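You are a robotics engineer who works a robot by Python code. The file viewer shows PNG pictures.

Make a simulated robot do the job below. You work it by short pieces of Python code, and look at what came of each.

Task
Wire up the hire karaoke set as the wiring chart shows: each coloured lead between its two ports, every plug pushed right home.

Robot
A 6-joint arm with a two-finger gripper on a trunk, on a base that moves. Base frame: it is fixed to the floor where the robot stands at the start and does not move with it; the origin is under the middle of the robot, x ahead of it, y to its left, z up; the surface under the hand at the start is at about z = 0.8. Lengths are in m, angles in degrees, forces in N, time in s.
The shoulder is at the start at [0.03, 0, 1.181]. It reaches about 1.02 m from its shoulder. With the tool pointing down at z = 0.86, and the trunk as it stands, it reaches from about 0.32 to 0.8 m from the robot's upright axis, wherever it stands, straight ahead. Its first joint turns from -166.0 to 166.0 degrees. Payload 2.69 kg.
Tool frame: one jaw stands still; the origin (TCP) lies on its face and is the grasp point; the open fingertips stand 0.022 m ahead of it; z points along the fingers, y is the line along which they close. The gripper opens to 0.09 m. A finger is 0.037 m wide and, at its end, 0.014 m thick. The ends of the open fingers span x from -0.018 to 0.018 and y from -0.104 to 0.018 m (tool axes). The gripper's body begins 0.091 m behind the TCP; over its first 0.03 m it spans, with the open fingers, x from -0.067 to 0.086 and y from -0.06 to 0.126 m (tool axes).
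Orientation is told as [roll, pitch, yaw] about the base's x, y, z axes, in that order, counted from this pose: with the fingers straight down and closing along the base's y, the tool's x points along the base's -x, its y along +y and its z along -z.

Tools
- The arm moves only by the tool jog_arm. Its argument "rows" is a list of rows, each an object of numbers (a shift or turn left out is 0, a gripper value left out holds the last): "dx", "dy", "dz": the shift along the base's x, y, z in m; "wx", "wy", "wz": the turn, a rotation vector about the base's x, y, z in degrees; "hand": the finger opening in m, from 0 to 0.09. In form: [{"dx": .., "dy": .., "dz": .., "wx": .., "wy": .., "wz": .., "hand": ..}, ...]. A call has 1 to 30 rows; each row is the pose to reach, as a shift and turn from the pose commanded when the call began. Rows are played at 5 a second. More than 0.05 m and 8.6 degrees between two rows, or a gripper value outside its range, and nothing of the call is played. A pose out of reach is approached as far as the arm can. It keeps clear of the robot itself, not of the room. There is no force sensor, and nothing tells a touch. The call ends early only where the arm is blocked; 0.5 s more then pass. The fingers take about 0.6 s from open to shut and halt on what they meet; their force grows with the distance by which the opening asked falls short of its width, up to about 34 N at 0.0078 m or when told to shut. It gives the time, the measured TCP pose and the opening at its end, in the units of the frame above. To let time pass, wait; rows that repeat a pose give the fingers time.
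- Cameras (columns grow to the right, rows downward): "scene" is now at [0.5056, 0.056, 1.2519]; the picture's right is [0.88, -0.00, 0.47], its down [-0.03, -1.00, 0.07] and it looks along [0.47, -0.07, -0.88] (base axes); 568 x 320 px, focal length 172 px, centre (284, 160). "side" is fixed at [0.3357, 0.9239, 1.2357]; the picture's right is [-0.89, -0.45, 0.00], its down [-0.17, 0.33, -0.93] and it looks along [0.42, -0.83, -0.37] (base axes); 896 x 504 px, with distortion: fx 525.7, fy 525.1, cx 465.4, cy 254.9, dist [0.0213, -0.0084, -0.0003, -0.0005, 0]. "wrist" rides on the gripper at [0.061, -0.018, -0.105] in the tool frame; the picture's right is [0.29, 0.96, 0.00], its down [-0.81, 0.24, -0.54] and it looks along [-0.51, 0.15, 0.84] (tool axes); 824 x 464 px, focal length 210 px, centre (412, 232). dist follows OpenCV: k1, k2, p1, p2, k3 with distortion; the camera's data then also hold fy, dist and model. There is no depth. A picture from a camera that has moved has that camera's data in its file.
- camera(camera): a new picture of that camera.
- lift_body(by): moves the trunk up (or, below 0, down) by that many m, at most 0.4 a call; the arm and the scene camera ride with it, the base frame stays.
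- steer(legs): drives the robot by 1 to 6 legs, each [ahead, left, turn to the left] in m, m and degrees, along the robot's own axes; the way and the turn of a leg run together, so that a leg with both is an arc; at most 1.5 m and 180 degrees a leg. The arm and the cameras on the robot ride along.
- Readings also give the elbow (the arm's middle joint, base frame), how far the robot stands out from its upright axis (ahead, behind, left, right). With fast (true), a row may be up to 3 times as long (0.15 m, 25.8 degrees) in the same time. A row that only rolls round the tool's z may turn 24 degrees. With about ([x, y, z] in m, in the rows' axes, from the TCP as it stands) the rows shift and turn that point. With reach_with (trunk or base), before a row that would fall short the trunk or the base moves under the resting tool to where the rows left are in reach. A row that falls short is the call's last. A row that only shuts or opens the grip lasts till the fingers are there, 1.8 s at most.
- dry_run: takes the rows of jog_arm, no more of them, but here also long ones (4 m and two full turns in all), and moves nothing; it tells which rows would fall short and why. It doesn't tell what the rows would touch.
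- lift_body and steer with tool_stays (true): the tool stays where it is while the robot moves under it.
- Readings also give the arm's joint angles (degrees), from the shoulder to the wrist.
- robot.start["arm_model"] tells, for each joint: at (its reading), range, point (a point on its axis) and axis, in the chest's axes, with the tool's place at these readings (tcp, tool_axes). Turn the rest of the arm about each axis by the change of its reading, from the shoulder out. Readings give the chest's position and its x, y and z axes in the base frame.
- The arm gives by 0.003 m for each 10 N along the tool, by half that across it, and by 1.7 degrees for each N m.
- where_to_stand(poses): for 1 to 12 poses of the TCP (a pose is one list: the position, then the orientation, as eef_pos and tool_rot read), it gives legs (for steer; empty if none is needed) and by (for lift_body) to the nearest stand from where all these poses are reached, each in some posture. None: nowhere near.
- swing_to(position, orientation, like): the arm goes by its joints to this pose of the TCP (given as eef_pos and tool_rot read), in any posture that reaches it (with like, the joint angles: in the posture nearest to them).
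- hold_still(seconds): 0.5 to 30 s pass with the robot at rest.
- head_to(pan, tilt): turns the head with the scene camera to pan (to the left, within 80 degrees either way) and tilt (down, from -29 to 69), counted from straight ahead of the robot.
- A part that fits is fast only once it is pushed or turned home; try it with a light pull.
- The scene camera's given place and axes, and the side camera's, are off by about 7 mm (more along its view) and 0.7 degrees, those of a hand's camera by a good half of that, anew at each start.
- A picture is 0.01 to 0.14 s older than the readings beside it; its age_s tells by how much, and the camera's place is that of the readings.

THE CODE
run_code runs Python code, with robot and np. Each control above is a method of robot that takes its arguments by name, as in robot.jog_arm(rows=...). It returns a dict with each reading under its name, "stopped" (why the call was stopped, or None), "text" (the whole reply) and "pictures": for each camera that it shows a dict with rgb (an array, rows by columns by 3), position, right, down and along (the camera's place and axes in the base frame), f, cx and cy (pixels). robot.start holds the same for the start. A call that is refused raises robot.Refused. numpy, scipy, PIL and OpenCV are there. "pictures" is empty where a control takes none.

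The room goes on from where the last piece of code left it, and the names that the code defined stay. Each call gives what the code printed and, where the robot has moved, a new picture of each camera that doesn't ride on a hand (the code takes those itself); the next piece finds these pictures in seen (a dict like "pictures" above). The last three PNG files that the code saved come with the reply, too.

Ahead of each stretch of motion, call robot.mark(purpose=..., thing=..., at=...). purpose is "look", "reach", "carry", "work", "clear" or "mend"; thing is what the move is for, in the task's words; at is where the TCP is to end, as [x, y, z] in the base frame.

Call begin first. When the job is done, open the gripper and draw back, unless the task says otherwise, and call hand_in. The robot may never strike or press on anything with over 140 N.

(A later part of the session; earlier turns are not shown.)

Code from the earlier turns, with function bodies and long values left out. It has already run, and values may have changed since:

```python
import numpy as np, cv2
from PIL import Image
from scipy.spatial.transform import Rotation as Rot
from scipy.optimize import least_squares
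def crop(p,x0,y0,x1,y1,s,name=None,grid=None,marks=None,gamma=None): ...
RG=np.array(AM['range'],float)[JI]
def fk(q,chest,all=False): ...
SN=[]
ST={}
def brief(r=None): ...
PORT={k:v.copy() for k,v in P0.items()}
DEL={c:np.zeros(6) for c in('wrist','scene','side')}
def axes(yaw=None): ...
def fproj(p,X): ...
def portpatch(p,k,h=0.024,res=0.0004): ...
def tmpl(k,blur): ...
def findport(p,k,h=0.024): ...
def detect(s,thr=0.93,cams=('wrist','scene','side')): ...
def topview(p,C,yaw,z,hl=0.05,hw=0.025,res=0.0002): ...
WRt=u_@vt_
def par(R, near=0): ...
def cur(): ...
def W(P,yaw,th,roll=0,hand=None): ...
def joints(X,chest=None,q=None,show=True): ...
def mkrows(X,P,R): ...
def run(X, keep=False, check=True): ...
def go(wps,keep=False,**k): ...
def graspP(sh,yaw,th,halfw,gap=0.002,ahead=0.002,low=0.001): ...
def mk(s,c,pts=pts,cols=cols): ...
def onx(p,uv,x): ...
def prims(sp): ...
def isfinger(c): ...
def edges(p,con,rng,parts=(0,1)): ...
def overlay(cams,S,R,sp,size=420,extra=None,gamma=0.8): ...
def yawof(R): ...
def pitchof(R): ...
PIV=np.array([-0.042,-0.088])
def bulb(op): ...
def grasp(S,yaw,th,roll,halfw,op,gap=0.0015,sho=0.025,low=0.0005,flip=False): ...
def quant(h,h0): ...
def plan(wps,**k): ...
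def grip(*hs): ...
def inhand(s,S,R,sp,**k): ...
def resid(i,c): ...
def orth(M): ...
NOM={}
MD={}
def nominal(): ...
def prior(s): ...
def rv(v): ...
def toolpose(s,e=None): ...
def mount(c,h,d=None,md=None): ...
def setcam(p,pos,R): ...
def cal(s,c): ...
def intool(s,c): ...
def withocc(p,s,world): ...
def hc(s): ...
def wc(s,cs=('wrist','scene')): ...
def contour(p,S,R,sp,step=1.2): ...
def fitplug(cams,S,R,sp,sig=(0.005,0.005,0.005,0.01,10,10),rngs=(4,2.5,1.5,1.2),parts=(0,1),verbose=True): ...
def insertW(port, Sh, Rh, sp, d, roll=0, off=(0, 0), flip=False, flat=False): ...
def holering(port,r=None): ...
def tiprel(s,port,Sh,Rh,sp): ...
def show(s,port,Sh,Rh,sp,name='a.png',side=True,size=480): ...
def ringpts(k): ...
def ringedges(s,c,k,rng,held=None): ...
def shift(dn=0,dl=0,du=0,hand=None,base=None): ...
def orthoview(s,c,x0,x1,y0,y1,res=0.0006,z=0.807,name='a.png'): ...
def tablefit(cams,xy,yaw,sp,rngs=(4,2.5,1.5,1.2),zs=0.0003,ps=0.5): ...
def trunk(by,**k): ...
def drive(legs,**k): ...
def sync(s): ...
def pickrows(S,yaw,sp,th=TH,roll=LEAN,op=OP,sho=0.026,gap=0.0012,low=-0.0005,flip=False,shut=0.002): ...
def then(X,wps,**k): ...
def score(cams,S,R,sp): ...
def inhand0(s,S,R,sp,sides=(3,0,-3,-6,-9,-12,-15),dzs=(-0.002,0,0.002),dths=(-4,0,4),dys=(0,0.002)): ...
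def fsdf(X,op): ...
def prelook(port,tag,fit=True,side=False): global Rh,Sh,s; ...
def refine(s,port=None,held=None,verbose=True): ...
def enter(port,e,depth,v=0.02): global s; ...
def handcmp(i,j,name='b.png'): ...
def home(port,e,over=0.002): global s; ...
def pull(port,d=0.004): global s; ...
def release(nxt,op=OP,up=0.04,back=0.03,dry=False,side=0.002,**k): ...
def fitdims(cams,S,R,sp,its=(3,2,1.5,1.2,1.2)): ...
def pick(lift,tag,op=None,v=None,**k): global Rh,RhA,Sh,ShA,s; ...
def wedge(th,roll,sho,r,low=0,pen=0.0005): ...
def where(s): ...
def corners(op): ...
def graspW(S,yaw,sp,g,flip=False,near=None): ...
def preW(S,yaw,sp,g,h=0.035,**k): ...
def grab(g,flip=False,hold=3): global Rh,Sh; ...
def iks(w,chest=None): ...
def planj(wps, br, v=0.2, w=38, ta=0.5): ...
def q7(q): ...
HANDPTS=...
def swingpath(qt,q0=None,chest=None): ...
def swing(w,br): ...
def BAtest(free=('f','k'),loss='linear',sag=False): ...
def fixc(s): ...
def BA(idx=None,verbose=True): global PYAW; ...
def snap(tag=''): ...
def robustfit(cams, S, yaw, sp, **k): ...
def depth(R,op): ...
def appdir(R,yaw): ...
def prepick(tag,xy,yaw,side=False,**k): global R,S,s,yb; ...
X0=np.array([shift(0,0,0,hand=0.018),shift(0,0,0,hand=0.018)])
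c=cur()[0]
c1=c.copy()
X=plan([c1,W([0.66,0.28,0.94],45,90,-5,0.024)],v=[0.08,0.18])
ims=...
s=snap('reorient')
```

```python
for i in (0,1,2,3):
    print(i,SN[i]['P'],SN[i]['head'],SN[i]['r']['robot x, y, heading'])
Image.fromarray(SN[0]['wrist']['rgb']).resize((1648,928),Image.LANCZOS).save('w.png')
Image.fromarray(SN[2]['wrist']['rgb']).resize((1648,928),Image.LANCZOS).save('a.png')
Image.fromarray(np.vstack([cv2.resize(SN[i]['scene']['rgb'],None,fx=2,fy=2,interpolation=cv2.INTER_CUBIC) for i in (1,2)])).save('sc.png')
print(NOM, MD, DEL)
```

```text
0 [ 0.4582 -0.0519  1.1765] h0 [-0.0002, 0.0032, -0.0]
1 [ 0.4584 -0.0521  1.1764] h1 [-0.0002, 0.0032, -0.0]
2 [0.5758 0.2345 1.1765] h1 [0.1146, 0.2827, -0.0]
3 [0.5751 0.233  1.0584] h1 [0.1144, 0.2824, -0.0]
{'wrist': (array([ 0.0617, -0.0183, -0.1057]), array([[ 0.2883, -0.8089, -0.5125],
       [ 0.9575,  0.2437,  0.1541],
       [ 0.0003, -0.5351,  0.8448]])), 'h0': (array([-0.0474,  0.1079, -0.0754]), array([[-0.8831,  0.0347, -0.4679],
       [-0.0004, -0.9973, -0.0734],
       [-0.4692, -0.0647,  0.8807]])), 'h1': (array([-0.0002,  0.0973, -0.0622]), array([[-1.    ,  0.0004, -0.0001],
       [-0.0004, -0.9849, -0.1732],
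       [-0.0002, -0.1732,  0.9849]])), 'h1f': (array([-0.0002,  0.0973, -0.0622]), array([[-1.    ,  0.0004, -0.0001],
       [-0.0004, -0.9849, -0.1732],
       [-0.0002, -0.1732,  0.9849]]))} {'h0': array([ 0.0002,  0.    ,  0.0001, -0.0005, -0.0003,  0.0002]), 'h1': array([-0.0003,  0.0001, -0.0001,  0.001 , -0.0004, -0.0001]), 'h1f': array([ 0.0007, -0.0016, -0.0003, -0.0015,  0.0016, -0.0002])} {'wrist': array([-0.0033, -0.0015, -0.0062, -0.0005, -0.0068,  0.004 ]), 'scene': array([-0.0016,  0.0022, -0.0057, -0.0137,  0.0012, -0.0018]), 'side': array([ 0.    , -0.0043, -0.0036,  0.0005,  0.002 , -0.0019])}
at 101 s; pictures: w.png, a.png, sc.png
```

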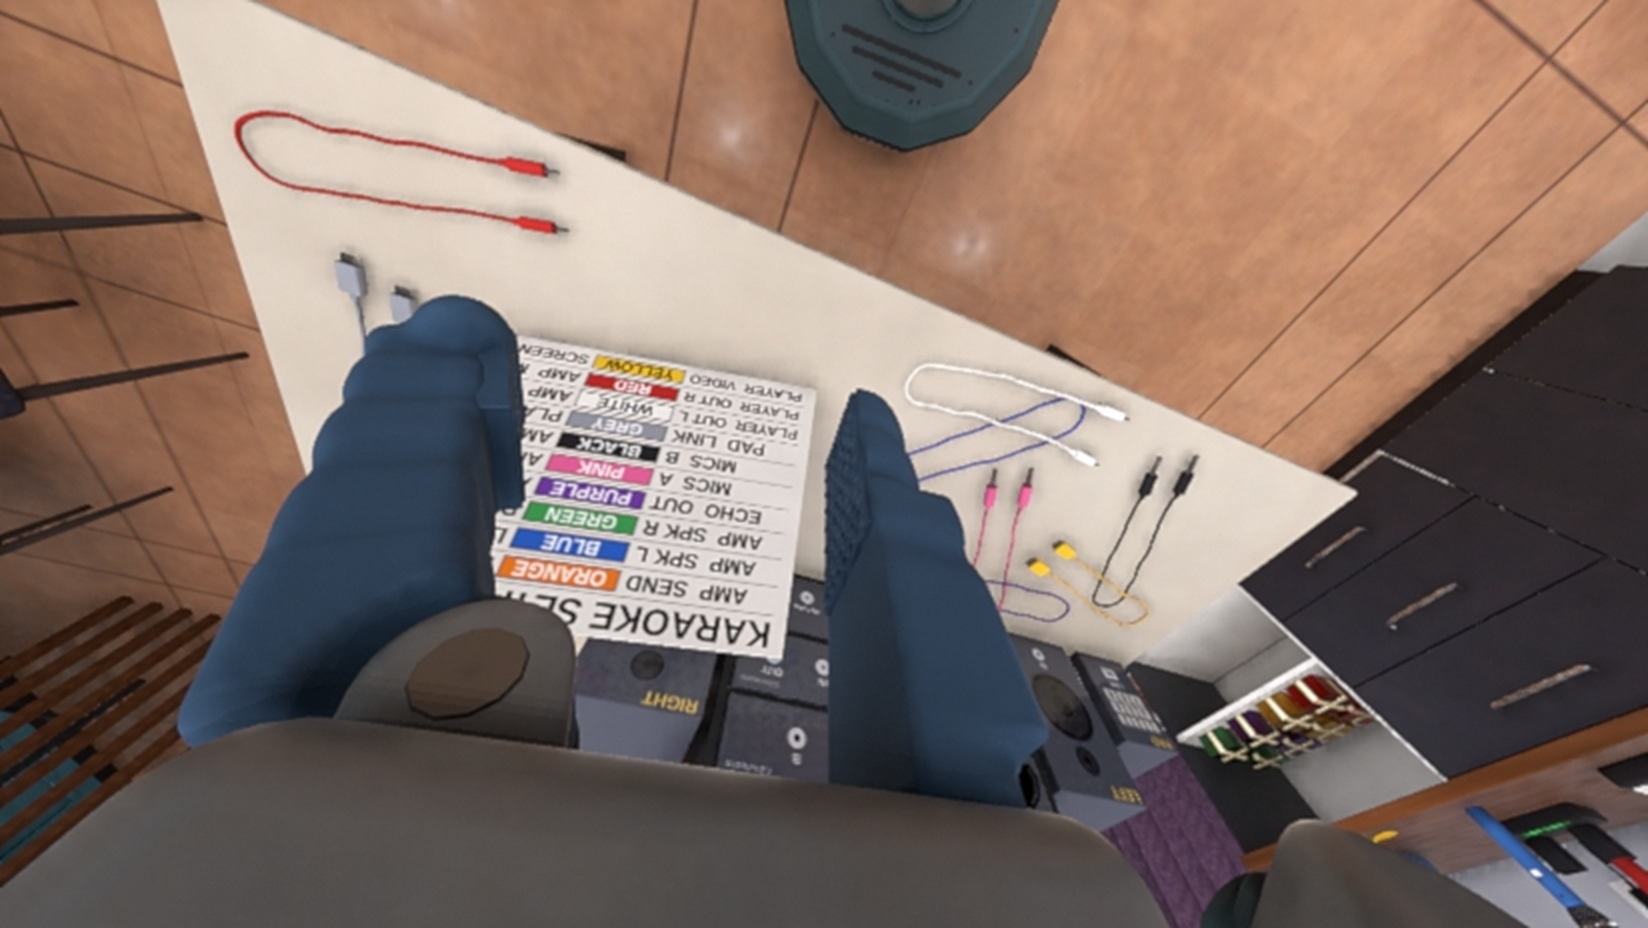

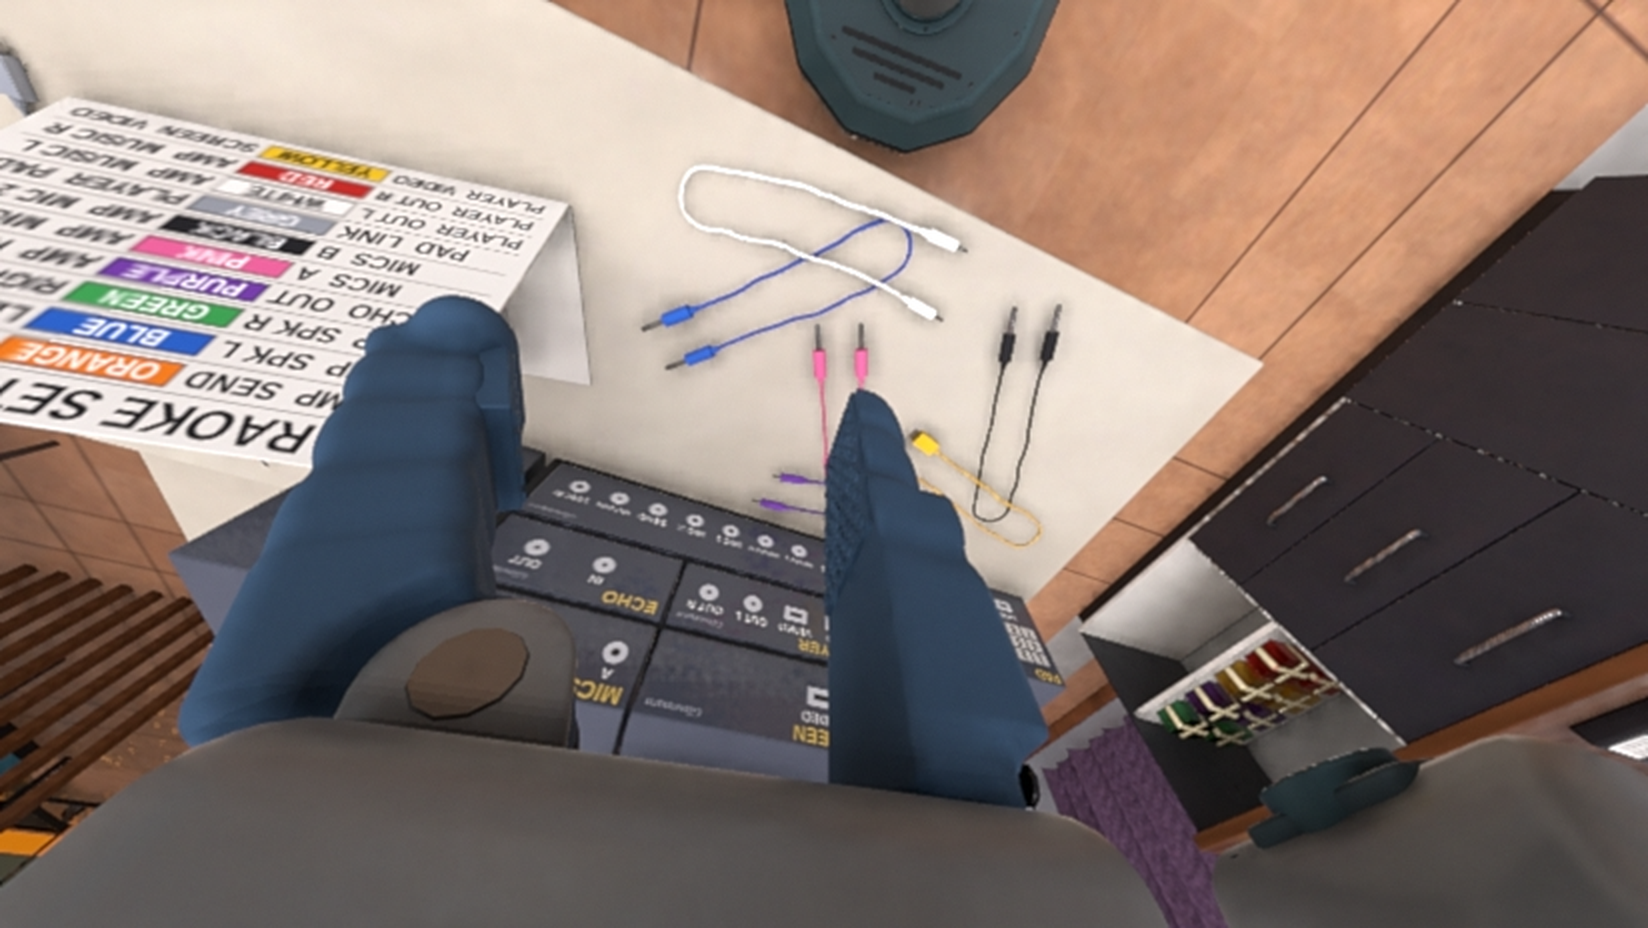

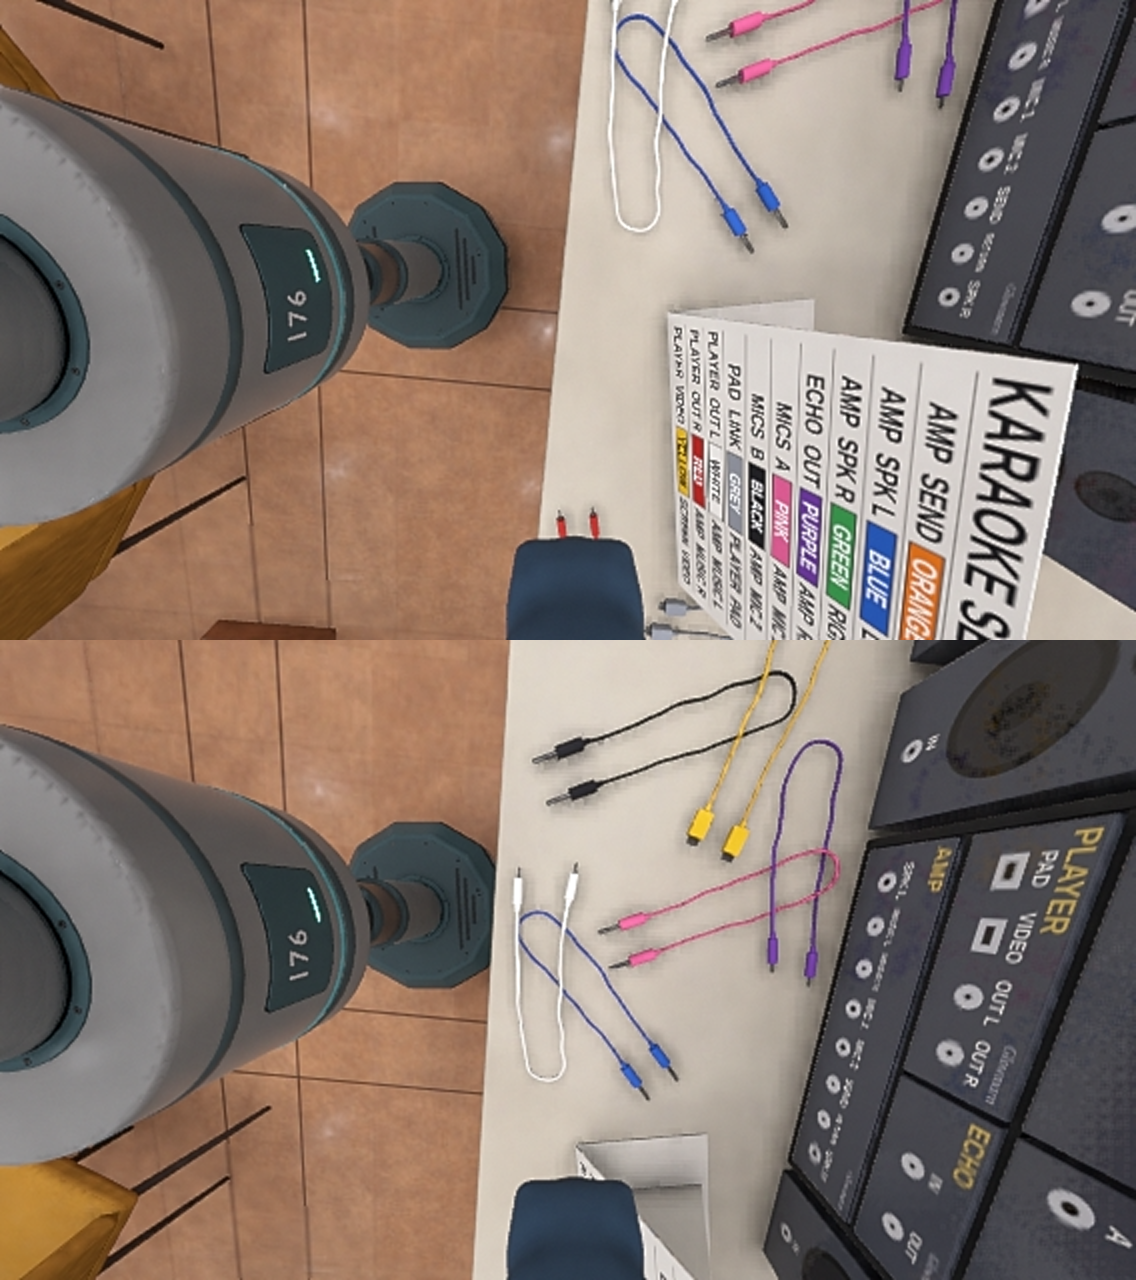

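```python
for i,x in enumerate(SN):
    P,R=toolpose(x); print(i,x['tag'],P.round(3),par(R).round(0),x['r']['width'],x['head'])
def handcrop(i,pts=None,sc=3.2,h=85,c=(0,0.02,-0.13)):
    x=SN[i]; p=cal(x,'side'); P,R=toolpose(x); uv=fproj(p,(P+R@np.array(c))[None])[0]; d=np.linalg.norm(P-p['position']); hh=int(525*0.19/d)
    mk_=None if pts is None else [tuple(q)+((255,255,0),) for q in fproj(p,P+pts@R.T)]
    im=crop(p,uv[0]-hh*0.75,uv[1]-hh,uv[0]+hh*0.75,uv[1]+hh,320/hh,marks=mk_,gamma=0.6); im=cv2.resize(im,(480,640)); cv2.putText(im,str(i),(5,20),0,0.7,(0,255,0),2); return im
Image.fromarray(np.vstack([np.hstack([handcrop(i,HANDPTS) for i in r]) for r in ((2,4,8),(13,15,20))])).save('a.png')
Image.fromarray(np.vstack([np.hstack([handcrop(i,HANDPTS) for i in r]) for r in ((24,28,31),(32,35,38))])).save('b.png')
```

```text
0 start [ 0.459 -0.051  1.177] [ 0. 90. -0.] 0.0899 h0
1 head0 [ 0.459 -0.052  1.177] [ 0. 90.  0.] 0.0899 h1
2 steer1 [0.576 0.233 1.177] [ 0. 90.  0.] 0.0899 h1
3 lift1 [0.576 0.233 1.058] [ 0. 90. -0.] 0.0899 h1
4 blue pre [0.706 0.128 0.876] [-54.  78.   0.] 0.0268 h1
5 blue at [0.697 0.123 0.825] [-54.  80. -14.] 0.0221 h1
6 blue closed [0.697 0.124 0.824] [-54.  80. -14.] 0.0108 h1
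7 blue lifted [0.728 0.163 0.888] [-45.  80.   0.] 0.0108 h1
8 blue SPKL pre [0.87  0.357 0.862] [-3. 79.  0.] 0.0108 h1
9 blue SPKL in5 [0.883 0.357 0.861] [-3. 79.  0.] 0.0108 h1
10 blue SPKL home [0.907 0.355 0.862] [-3. 78.  0.] 0.0108 h1
11 blue SPKL pull [0.907 0.355 0.862] [-3. 78. -0.] 0.0108 h1
12 blue2 high [0.632 0.082 0.934] [-53.  75. -14.] 0.0215 h1
13 blue2 pre [0.632 0.082 0.866] [-53.  75. -14.] 0.0215 h1
14 blue2 lifted [0.598 0.151 0.9  ] [-45.  75.   0.] 0.0111 h1
15 blue2 LIN pre [0.887 0.497 0.849] [ 2. 77. -0.] 0.0111 h1
16 LIN in [0.896 0.498 0.85 ] [ 2. 77. -0.] 0.0111 h1
17 LIN home [0.919 0.495 0.85 ] [ 2. 78. -0.] 0.0108 h1
18 LIN pull [0.919 0.495 0.85 ] [ 2. 77. -1.] 0.0113 h1
19 LIN pull [0.919 0.495 0.851] [ 2. 77. -1.] 0.0113 h1
20 white pre [0.638 0.345 0.862] [ 45.  80. -14.] 0.0218 h1
21 white lifted [0.6   0.311 0.901] [35. 80. -0.] 0.0001 h1
22 white pre2 [0.648 0.345 0.854] [ 47.  79. -27.] 0.0098 h1
23 white closed [0.645 0.362 0.822] [ 47.  80. -27.] 0.0 h1
24 white probe [0.647 0.36  0.823] [ 47.  79. -27.] 0.0092 h1
25 white pre3 [0.654 0.344 0.85 ] [ 33.  80. -29.] 0.02 h1
26 white closed3 [0.646 0.361 0.821] [ 33.  80. -29.] 0.0023 h1
27 white hi [0.654 0.366 0.956] [32. 30. -4.] 0.0261 h1f
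28 white pre4 [0.644 0.365 0.866] [32. 30. -4.] 0.0261 h1f
29 white pre4b [0.644 0.365 0.866] [32. 30. -4.] 0.0261 h1f
30 white closed4 [0.642 0.362 0.828] [33. 30. -4.] 0.0013 h1f
31 white hi2 [0.651 0.365 0.947] [32. 30. -4.] 0.0241 h1f
32 white pre5 [0.646 0.347 0.857] [  1.  90. -22.] 0.0241 h1
33 white mid5 [0.652 0.361 0.82 ] [  1.  90. -22.] 0.0111 h1
34 white closed5 [0.652 0.361 0.82 ] [  1.  91. -22.] 0.0079 h1
35 white lifted5 [0.621 0.311 0.899] [10. 90. -5.] 0.0079 h1
36 white high [0.63  0.318 1.343] [25. 55. -0.] 0.0079 h1
37 white down [0.66  0.282 0.939] [45. 90. -5.] 0.024 h1
38 reorient [0.66  0.282 0.939] [45. 90. -5.] 0.024 h1
at 101 s; pictures: a.png, b.png
```

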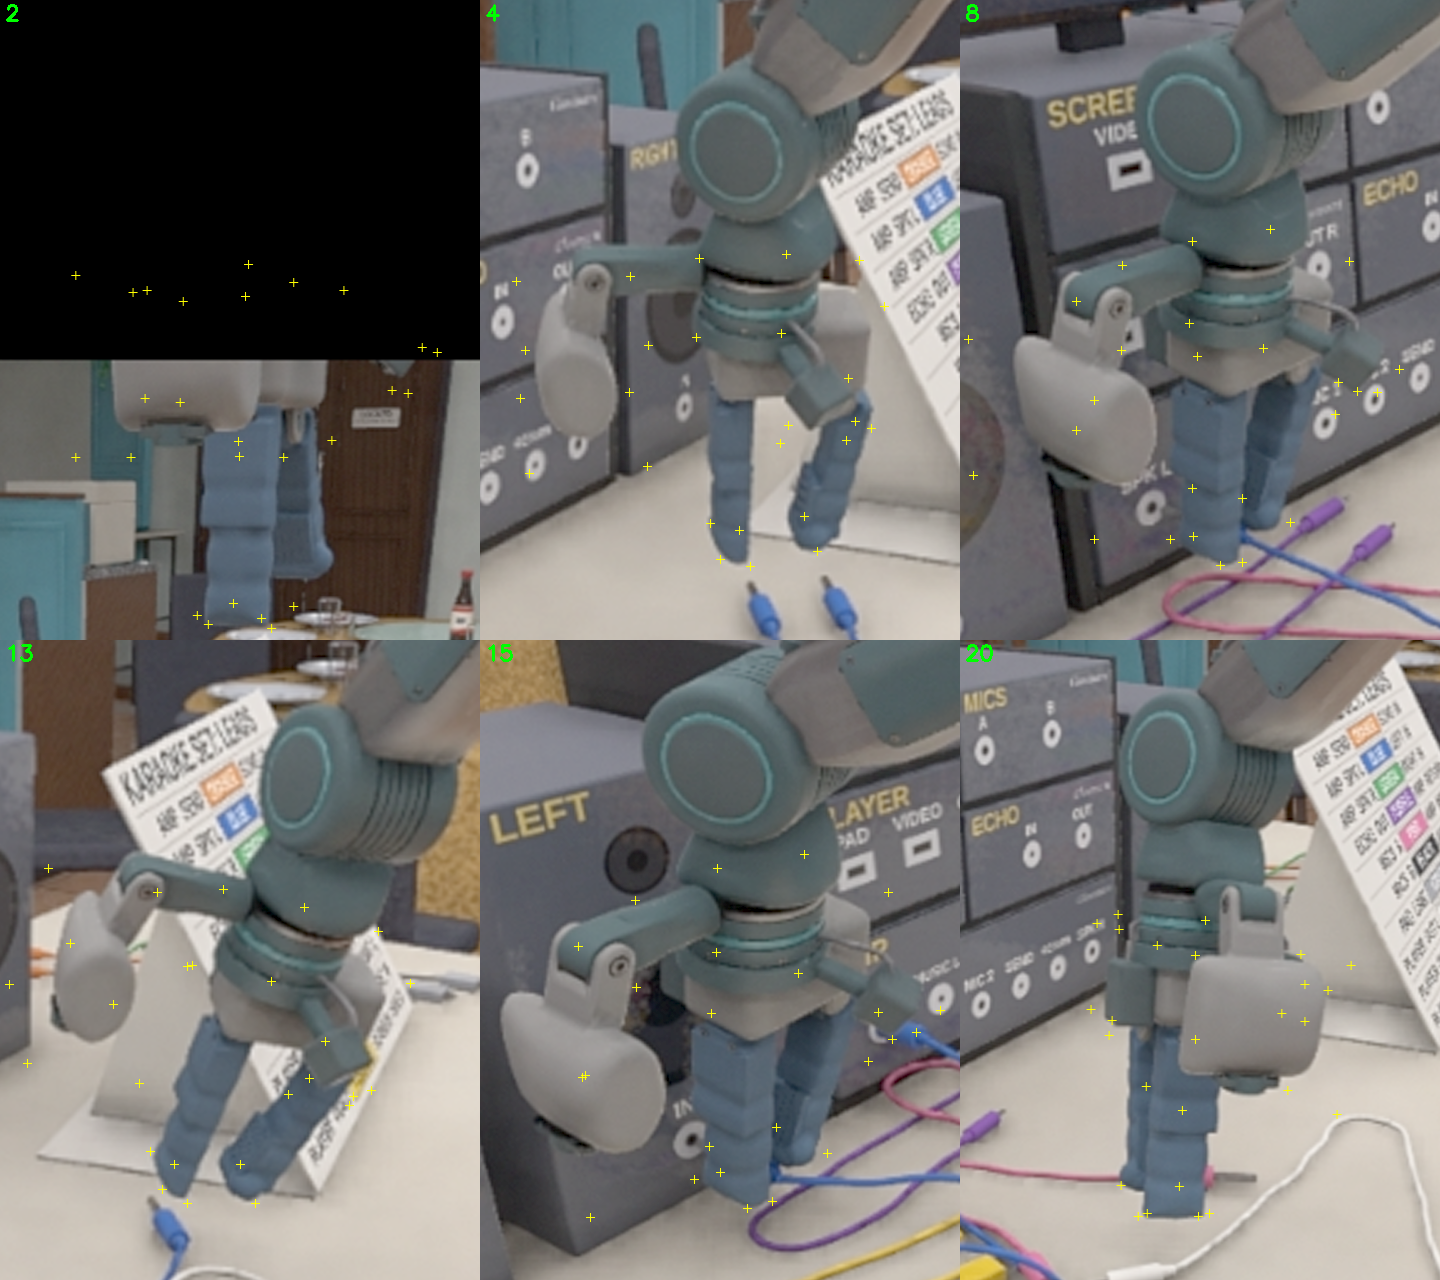

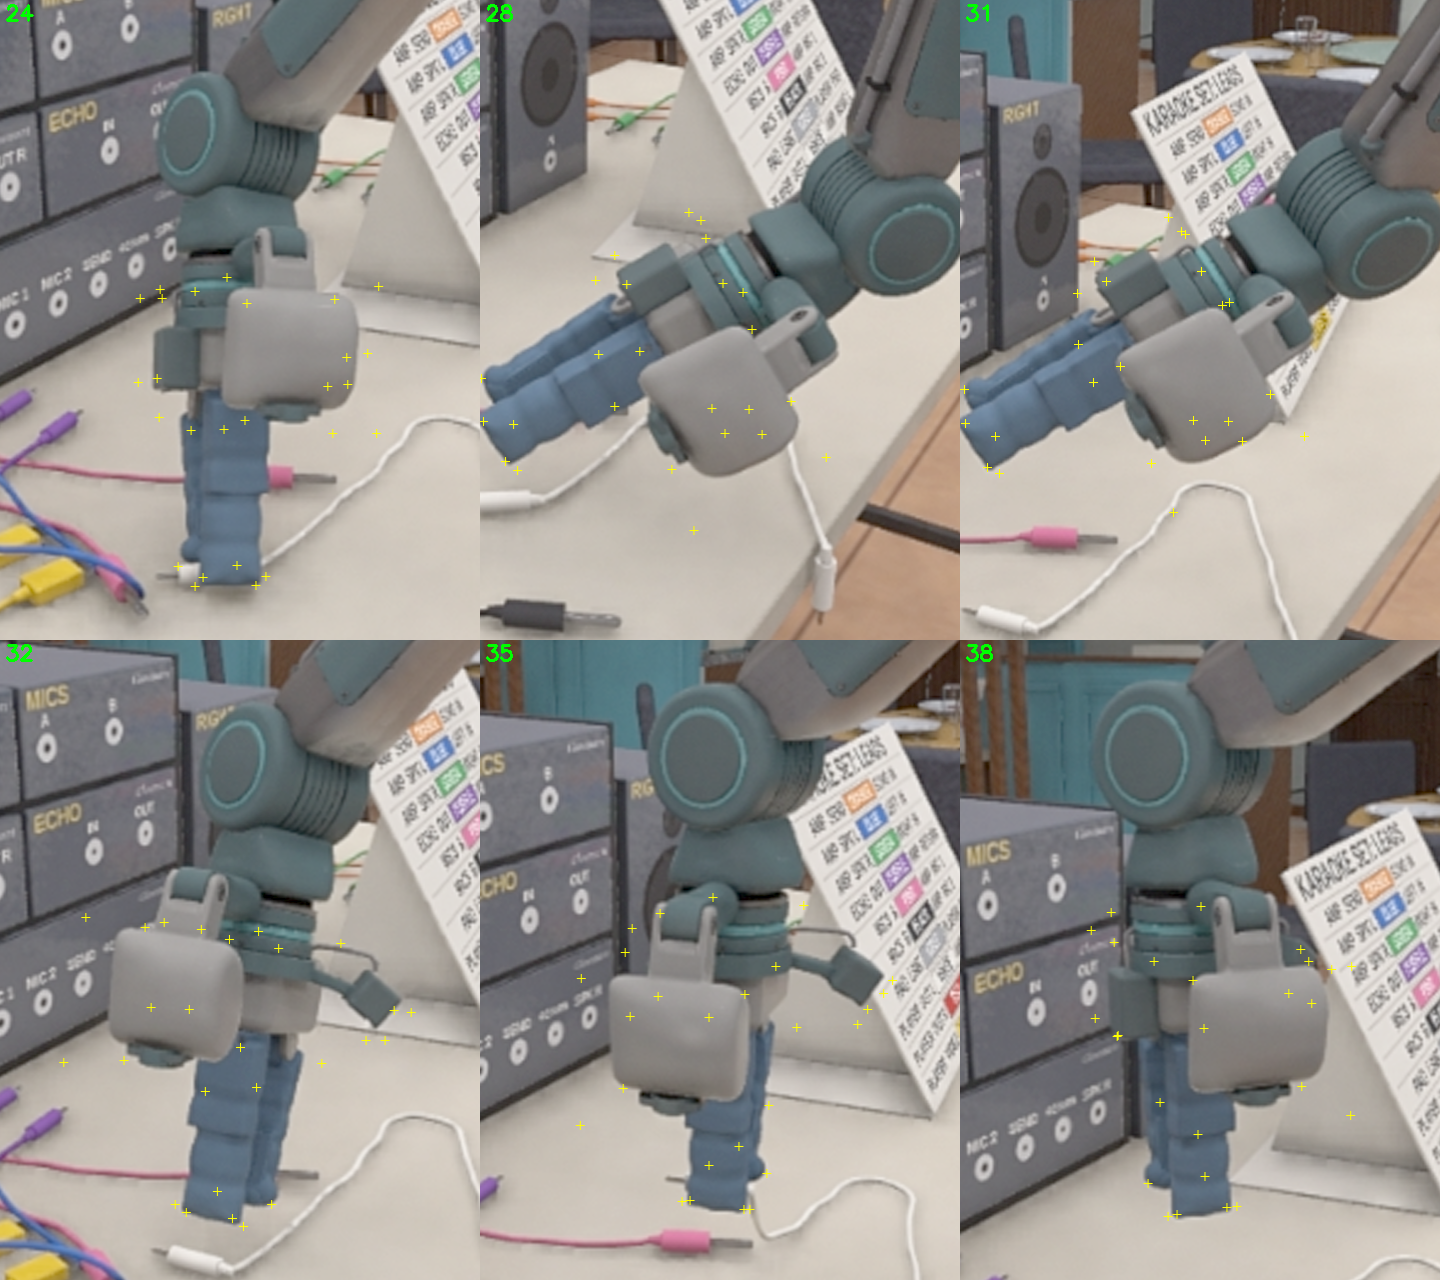

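```python
def boxpts(lo,hi,st=0.008,rnd=0):
    lo,hi=np.array(lo,float),np.array(hi,float); g=[np.linspace(a,b,max(2,int(np.ceil((b-a)/st))+1)) for a,b in zip(lo,hi)]
    X=np.stack(np.meshgrid(*g,indexing='ij'),-1).reshape(-1,3); X=X[((abs(X-lo)<1e-9)|(abs(X-hi)<1e-9)).any(1)]
    if rnd:
        C=np.clip(X,lo+rnd,hi-rnd); d=X-C; X=C+d/np.linalg.norm(d,axis=1)[:,None]*rnd
    return X
def cylpts(a,b,r,r2=None,st=0.012):
    a,b=np.array(a,float),np.array(b,float); d=b-a; L=np.linalg.norm(d); d/=L; e=np.cross(d,[0.3,0.5,0.81]); e/=np.linalg.norm(e); f_=np.cross(d,e); r2=r if r2 is None else r2
    t=np.linspace(0,1,int(L/st)+2); an=np.linspace(0,2*np.pi,int(2*np.pi*max(r,r2)/st)+4,endpoint=False)
    return (a+t[:,None,None]*L*d+(r+(r2-r)*t)[:,None,None]*(np.cos(an)[None,:,None]*e+np.sin(an)[None,:,None]*f_)).reshape(-1,3)
def handparts(op=0.011,pan=0,tilt=10):
    H={}
    H['fix']=np.vstack([boxpts([-0.0185,0,-0.025],[0.0185,0.016,0.022],0.007,0.003),boxpts([-0.0185,0,-0.09],[0.0185,0.024,-0.025],0.01)])
    b=bulb(op); d=(b-PIV)/np.linalg.norm(b-PIV); m=boxpts([-0.0175,-0.0125,0],[0.0175,0.0115,0.1035],0.008,0.006)
    H['mov']=np.c_[m[:,0],PIV[0]+m[:,1]*d[1]+m[:,2]*d[0],PIV[1]-m[:,1]*d[0]+m[:,2]*d[1]]
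    H['body']=np.vstack([boxpts([-0.028,-0.062,-0.145],[0.028,0.028,-0.088],0.012,0.006),cylpts([0,0,-0.118],[0,0,-0.2],0.037)])
    H['teal']=boxpts([-0.046,-0.02,-0.135],[-0.025,0.02,-0.098],0.008)
    cR=WRt; H['cam']=np.vstack([np.array([0.0617,-0.0183,-0.1057])+boxpts([-0.015,-0.015,-0.028],[0.015,0.015,-0.002],0.01)@cR.T,cylpts([0.035,-0.01,-0.14],[0.07,-0.02,-0.14],0.006)])
    Rh_=Rot.from_euler('y',pan,degrees=True).as_matrix()@Rot.from_euler('x',tilt,degrees=True).as_matrix()
    hd=np.vstack([boxpts([-0.039,-0.022,0.028],[0.039,0.022,0.094],0.008,0.012),boxpts([-0.017,-0.014,-0.014],[0.017,0.014,0.03],0.012),cylpts([0,0,0.09],[0,0,0.101],0.015)])
    H['head']=np.vstack([np.array([0,0.1149,-0.162])+hd@Rh_.T,cylpts([0,0.03,-0.162],[0,0.115,-0.162],0.017)])
    return H
def armparts(q,chest):
    P,R,pts=fk(q,chest,True); w=pts[4]; fa=(pts[4]-pts[3]); fa/=np.linalg.norm(fa); ax=np.cross(fa,R[:,2]); 
    if np.linalg.norm(ax)<1e-3: ax=R[:,1]
    ax/=np.linalg.norm(ax)
    return {'j5':cylpts(w-ax*0.055,w+ax*0.055,0.041),'fore':np.vstack([cylpts(w-fa*0.04,w-fa*0.12,0.036,0.048,0.02),cylpts(w-fa*0.12,pts[2],0.048,0.06,0.025)]),'upper':cylpts(pts[1],pts[2],0.075,0.065,0.035)}
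def robotpts(s,pan=0,tilt=10):
    P,R=toolpose(s); H={k:P+v@R.T for k,v in handparts(s['r']['width'],pan,tilt).items()}
    q=np.array(s['r']['joint angles'])[[0,1,3,4,5,6]]; ch=(np.array(s['r']['chest position']),np.eye(3)); H.update(armparts(q,ch)); return H
def handcrop2(i,pan=0,tilt=10,c=(0,0.02,-0.15)):
    x=SN[i]; p=cal(x,'side'); P,R=toolpose(x); uv=fproj(p,(P+R@np.array(c))[None])[0]; d=np.linalg.norm(P-p['position']); hh=int(525*0.2/d); sc=320/hh
    x0,y0=int(round(uv[0]-hh*0.75)),int(round(uv[1]-hh)); im=crop(p,x0,y0,x0+1.5*hh,y0+2*hh,sc,gamma=0.6)
    for j,(k,v) in enumerate(robotpts(x,pan,tilt).items()):
        if k=='upper': continue
        q=(fproj(p,v)-[x0-0.5,y0-0.5])*sc-0.5; cv2.polylines(im,[cv2.convexHull(q.astype(np.int32))],True,[(255,255,0),(255,0,0),(0,255,0)][j%3],1)
    return cv2.resize(im,(480,640))
Image.fromarray(np.vstack([np.hstack([handcrop2(i) for i in r]) for r in ((4,8,13),(24,31,35))])).save('a.png')
print(list(ST['r'].keys()))
```

```text
['stopped', 'text', 'clock', 'eef_pos', 'tool_rot', 'width', 'joint angles', 'elbow', "joints allow a turn about the tool's z of", 'trunk travel left (down, up)', 'robot x, y, heading', 'stands out', 'chest position', 'chest axes', 'head pan, tilt', 'pictures']
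at 101 s; pictures: a.png
```

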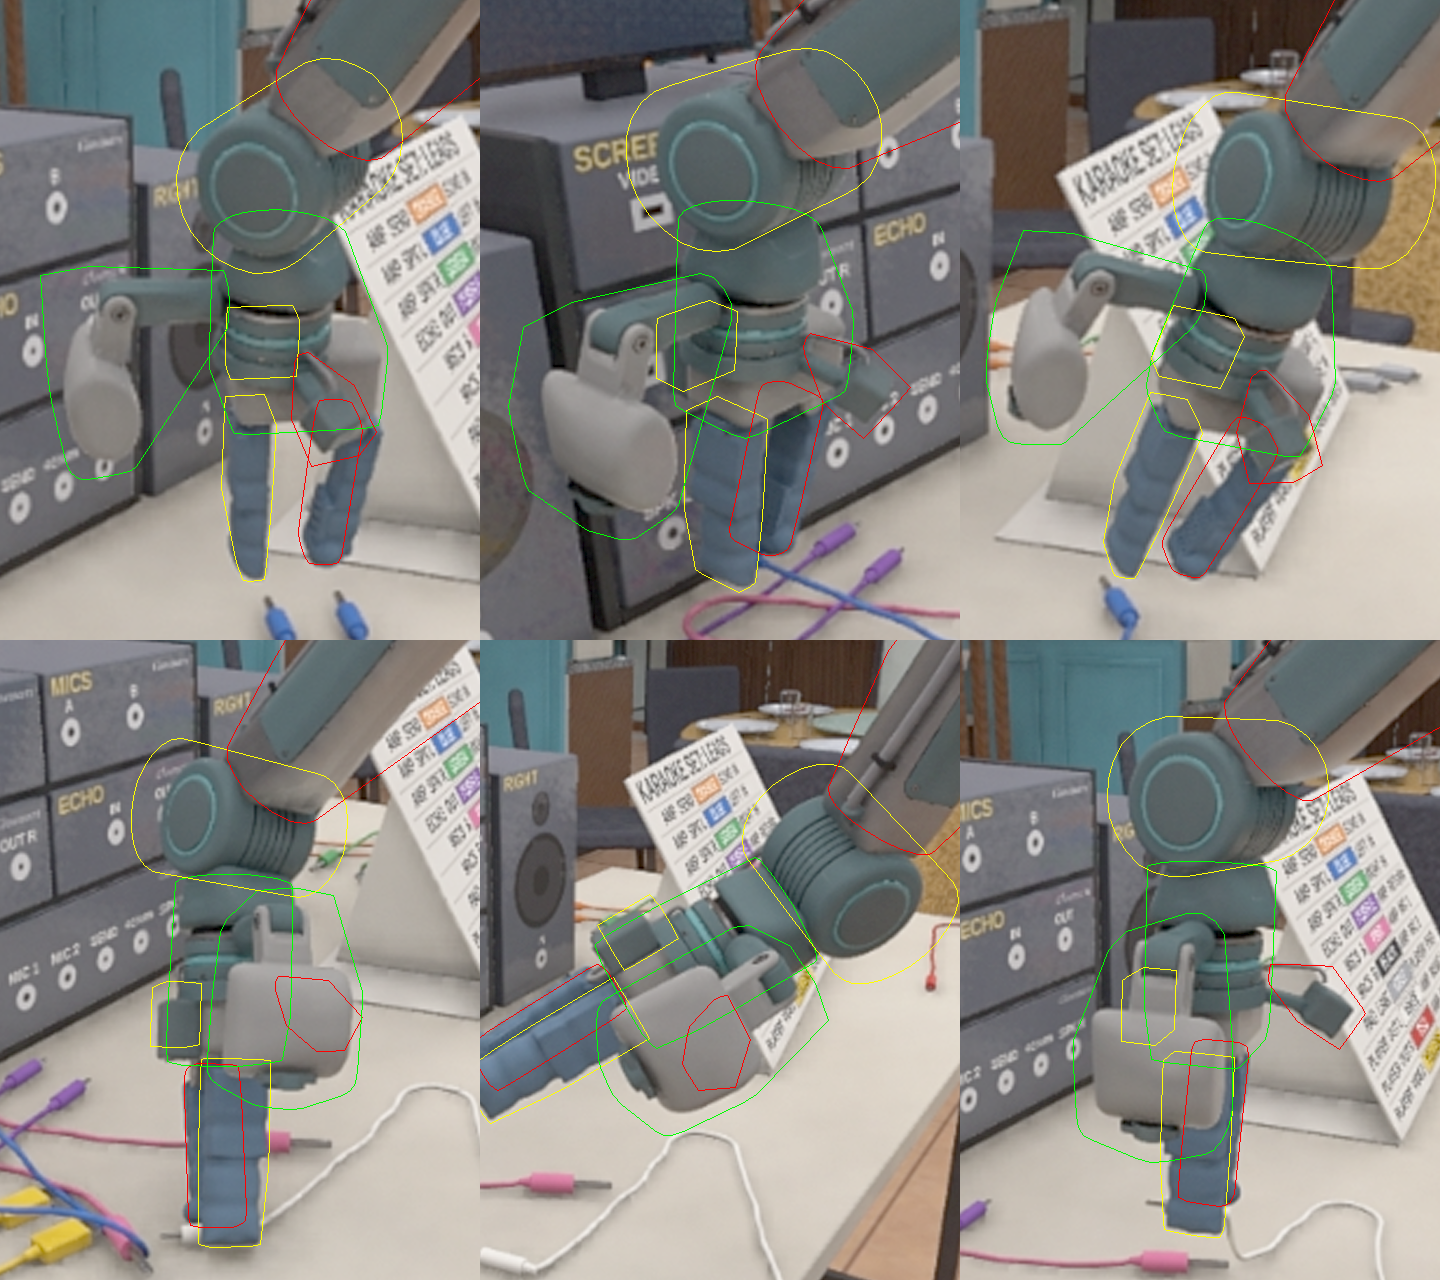

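```python
def uncrop(i,px,py,c=(0,0.02,-0.15)):
    x=SN[i]; p=cal(x,'side'); P,R=toolpose(x); uv=fproj(p,(P+R@np.array(c))[None])[0]; d=np.linalg.norm(P-p['position']); hh=int(525*0.2/d); sc=320/hh
    x0,y0=int(round(uv[0]-hh*0.75)),int(round(uv[1]-hh)); return np.array([px,py])/sc+[x0-0.5,y0-0.5]
ob=[(4,118,313),(8,646-480,318),(13,1103-960,287),(31,766-480,958-640)]
so=least_squares(lambda X:np.concatenate([fproj(intool(SN[i],'side'),X[None])[0]-uncrop(i,a,b) for i,a,b in ob]),[0.015,0.1,-0.16]); print(so.x,so.fun.round(1))
HP=np.array([0,so.x[1],so.x[2]])
def handparts(op=0.011,pan=0,tilt=10):
    H={}
    H['fix']=np.vstack([boxpts([-0.0185,0,-0.025],[0.0185,0.016,0.022],0.007,0.003),boxpts([-0.0185,0,-0.09],[0.0185,0.024,-0.025],0.01)])
    b=bulb(op); d=(b-PIV)/np.linalg.norm(b-PIV); m=boxpts([-0.0175,-0.0145,0],[0.0175,0.0115,0.1035],0.008,0.006)
    H['mov']=np.c_[m[:,0],PIV[0]+m[:,1]*d[1]+m[:,2]*d[0],PIV[1]-m[:,1]*d[0]+m[:,2]*d[1]]
    H['body']=np.vstack([boxpts([-0.028,-0.062,-0.145],[0.028,0.028,-0.088],0.012,0.006),cylpts([0,0,-0.118],[0,0,-0.2],0.035)])
    H['teal']=boxpts([-0.046,-0.02,-0.135],[-0.025,0.02,-0.095],0.008)
    cR=WRt; H['cam']=np.vstack([np.array([0.0617,-0.0183,-0.1057])+boxpts([-0.014,-0.014,-0.027],[0.014,0.014,-0.002],0.01)@cR.T,cylpts([0.035,-0.01,-0.14],[0.07,-0.02,-0.14],0.006)])
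    Rh_=Rot.from_euler('y',pan,degrees=True).as_matrix()@Rot.from_euler('x',tilt,degrees=True).as_matrix()
    hd=np.vstack([boxpts([-0.034,-0.013,0.022],[0.034,0.029,0.082],0.008,0.012),boxpts([-0.017,-0.012,-0.012],[0.017,0.012,0.03],0.012),cylpts([0,0.014,0.08],[0,0.014,0.088],0.014)])
    H['head']=np.vstack([HP+hd@Rh_.T,cylpts([0,0.03,HP[2]-0.004],HP-[0,0,0.004],0.014)])
    return H
def armparts(q,chest):
    P,R,pts=fk(q,chest,True); w=pts[4]; fa=(pts[4]-pts[3]); fa/=np.linalg.norm(fa); ax=np.cross(fa,R[:,2]); 
    if np.linalg.norm(ax)<1e-3: ax=R[:,1]
    ax/=np.linalg.norm(ax)
    return {'j5':cylpts(w-ax*0.045,w+ax*0.045,0.037),'fore':np.vstack([cylpts(w-fa*0.04,w-fa*0.12,0.036,0.044,0.02),cylpts(w-fa*0.12,pts[2],0.044,0.055,0.025)]),'upper':cylpts(pts[1],pts[2],0.075,0.065,0.035)}
Image.fromarray(np.vstack([np.hstack([handcrop2(i) for i in r]) for r in ((4,15,13),(24,31,35))])).save('a.png')
# chart and speaker outlines on the side picture
CH=dict(TL=(0.737,-0.009,1.06),TR=(0.775,-0.42,1.06),BL=(0.588,-0.02,0.8),BR=(0.626,-0.43,0.8))
pp=[np.array(v) for v in CH.values()]+[np.array(v) for v in [(0.776,-0.003,0.8),(0.775,-0.085,0.8),(0.703,-0.09,0.99),PORT['RIN']]]
ims=[]
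for i in (28,31):
    p=cal(SN[i],'side'); ims.append(crop(p,400,90,640,300,3.2,marks=[tuple(q) for q in fproj(p,np.array(pp))],gamma=0.7))
Image.fromarray(np.hstack(ims)).save('b.png')
ims=[]
for i,c,b in ((2,'scene',(260,170,450,320)),(3,'scene',(280,170,470,320)),(12,'wrist',(0,0,0,0)))[:2]:
    p=cal(SN[i],c); ims.append(crop(p,*b,4,marks=[tuple(q) for q in fproj(p,np.array(pp))],gamma=0.8))
Image.fromarray(np.hstack(ims)).save('c.png')
```

```text
[-0.0037  0.0794 -0.1635] [ 6.3 -4.6 -5.7  3.1  2.7 -3.2 -0.4  5.7]
at 101 s; pictures: a.png, b.png, c.png
```

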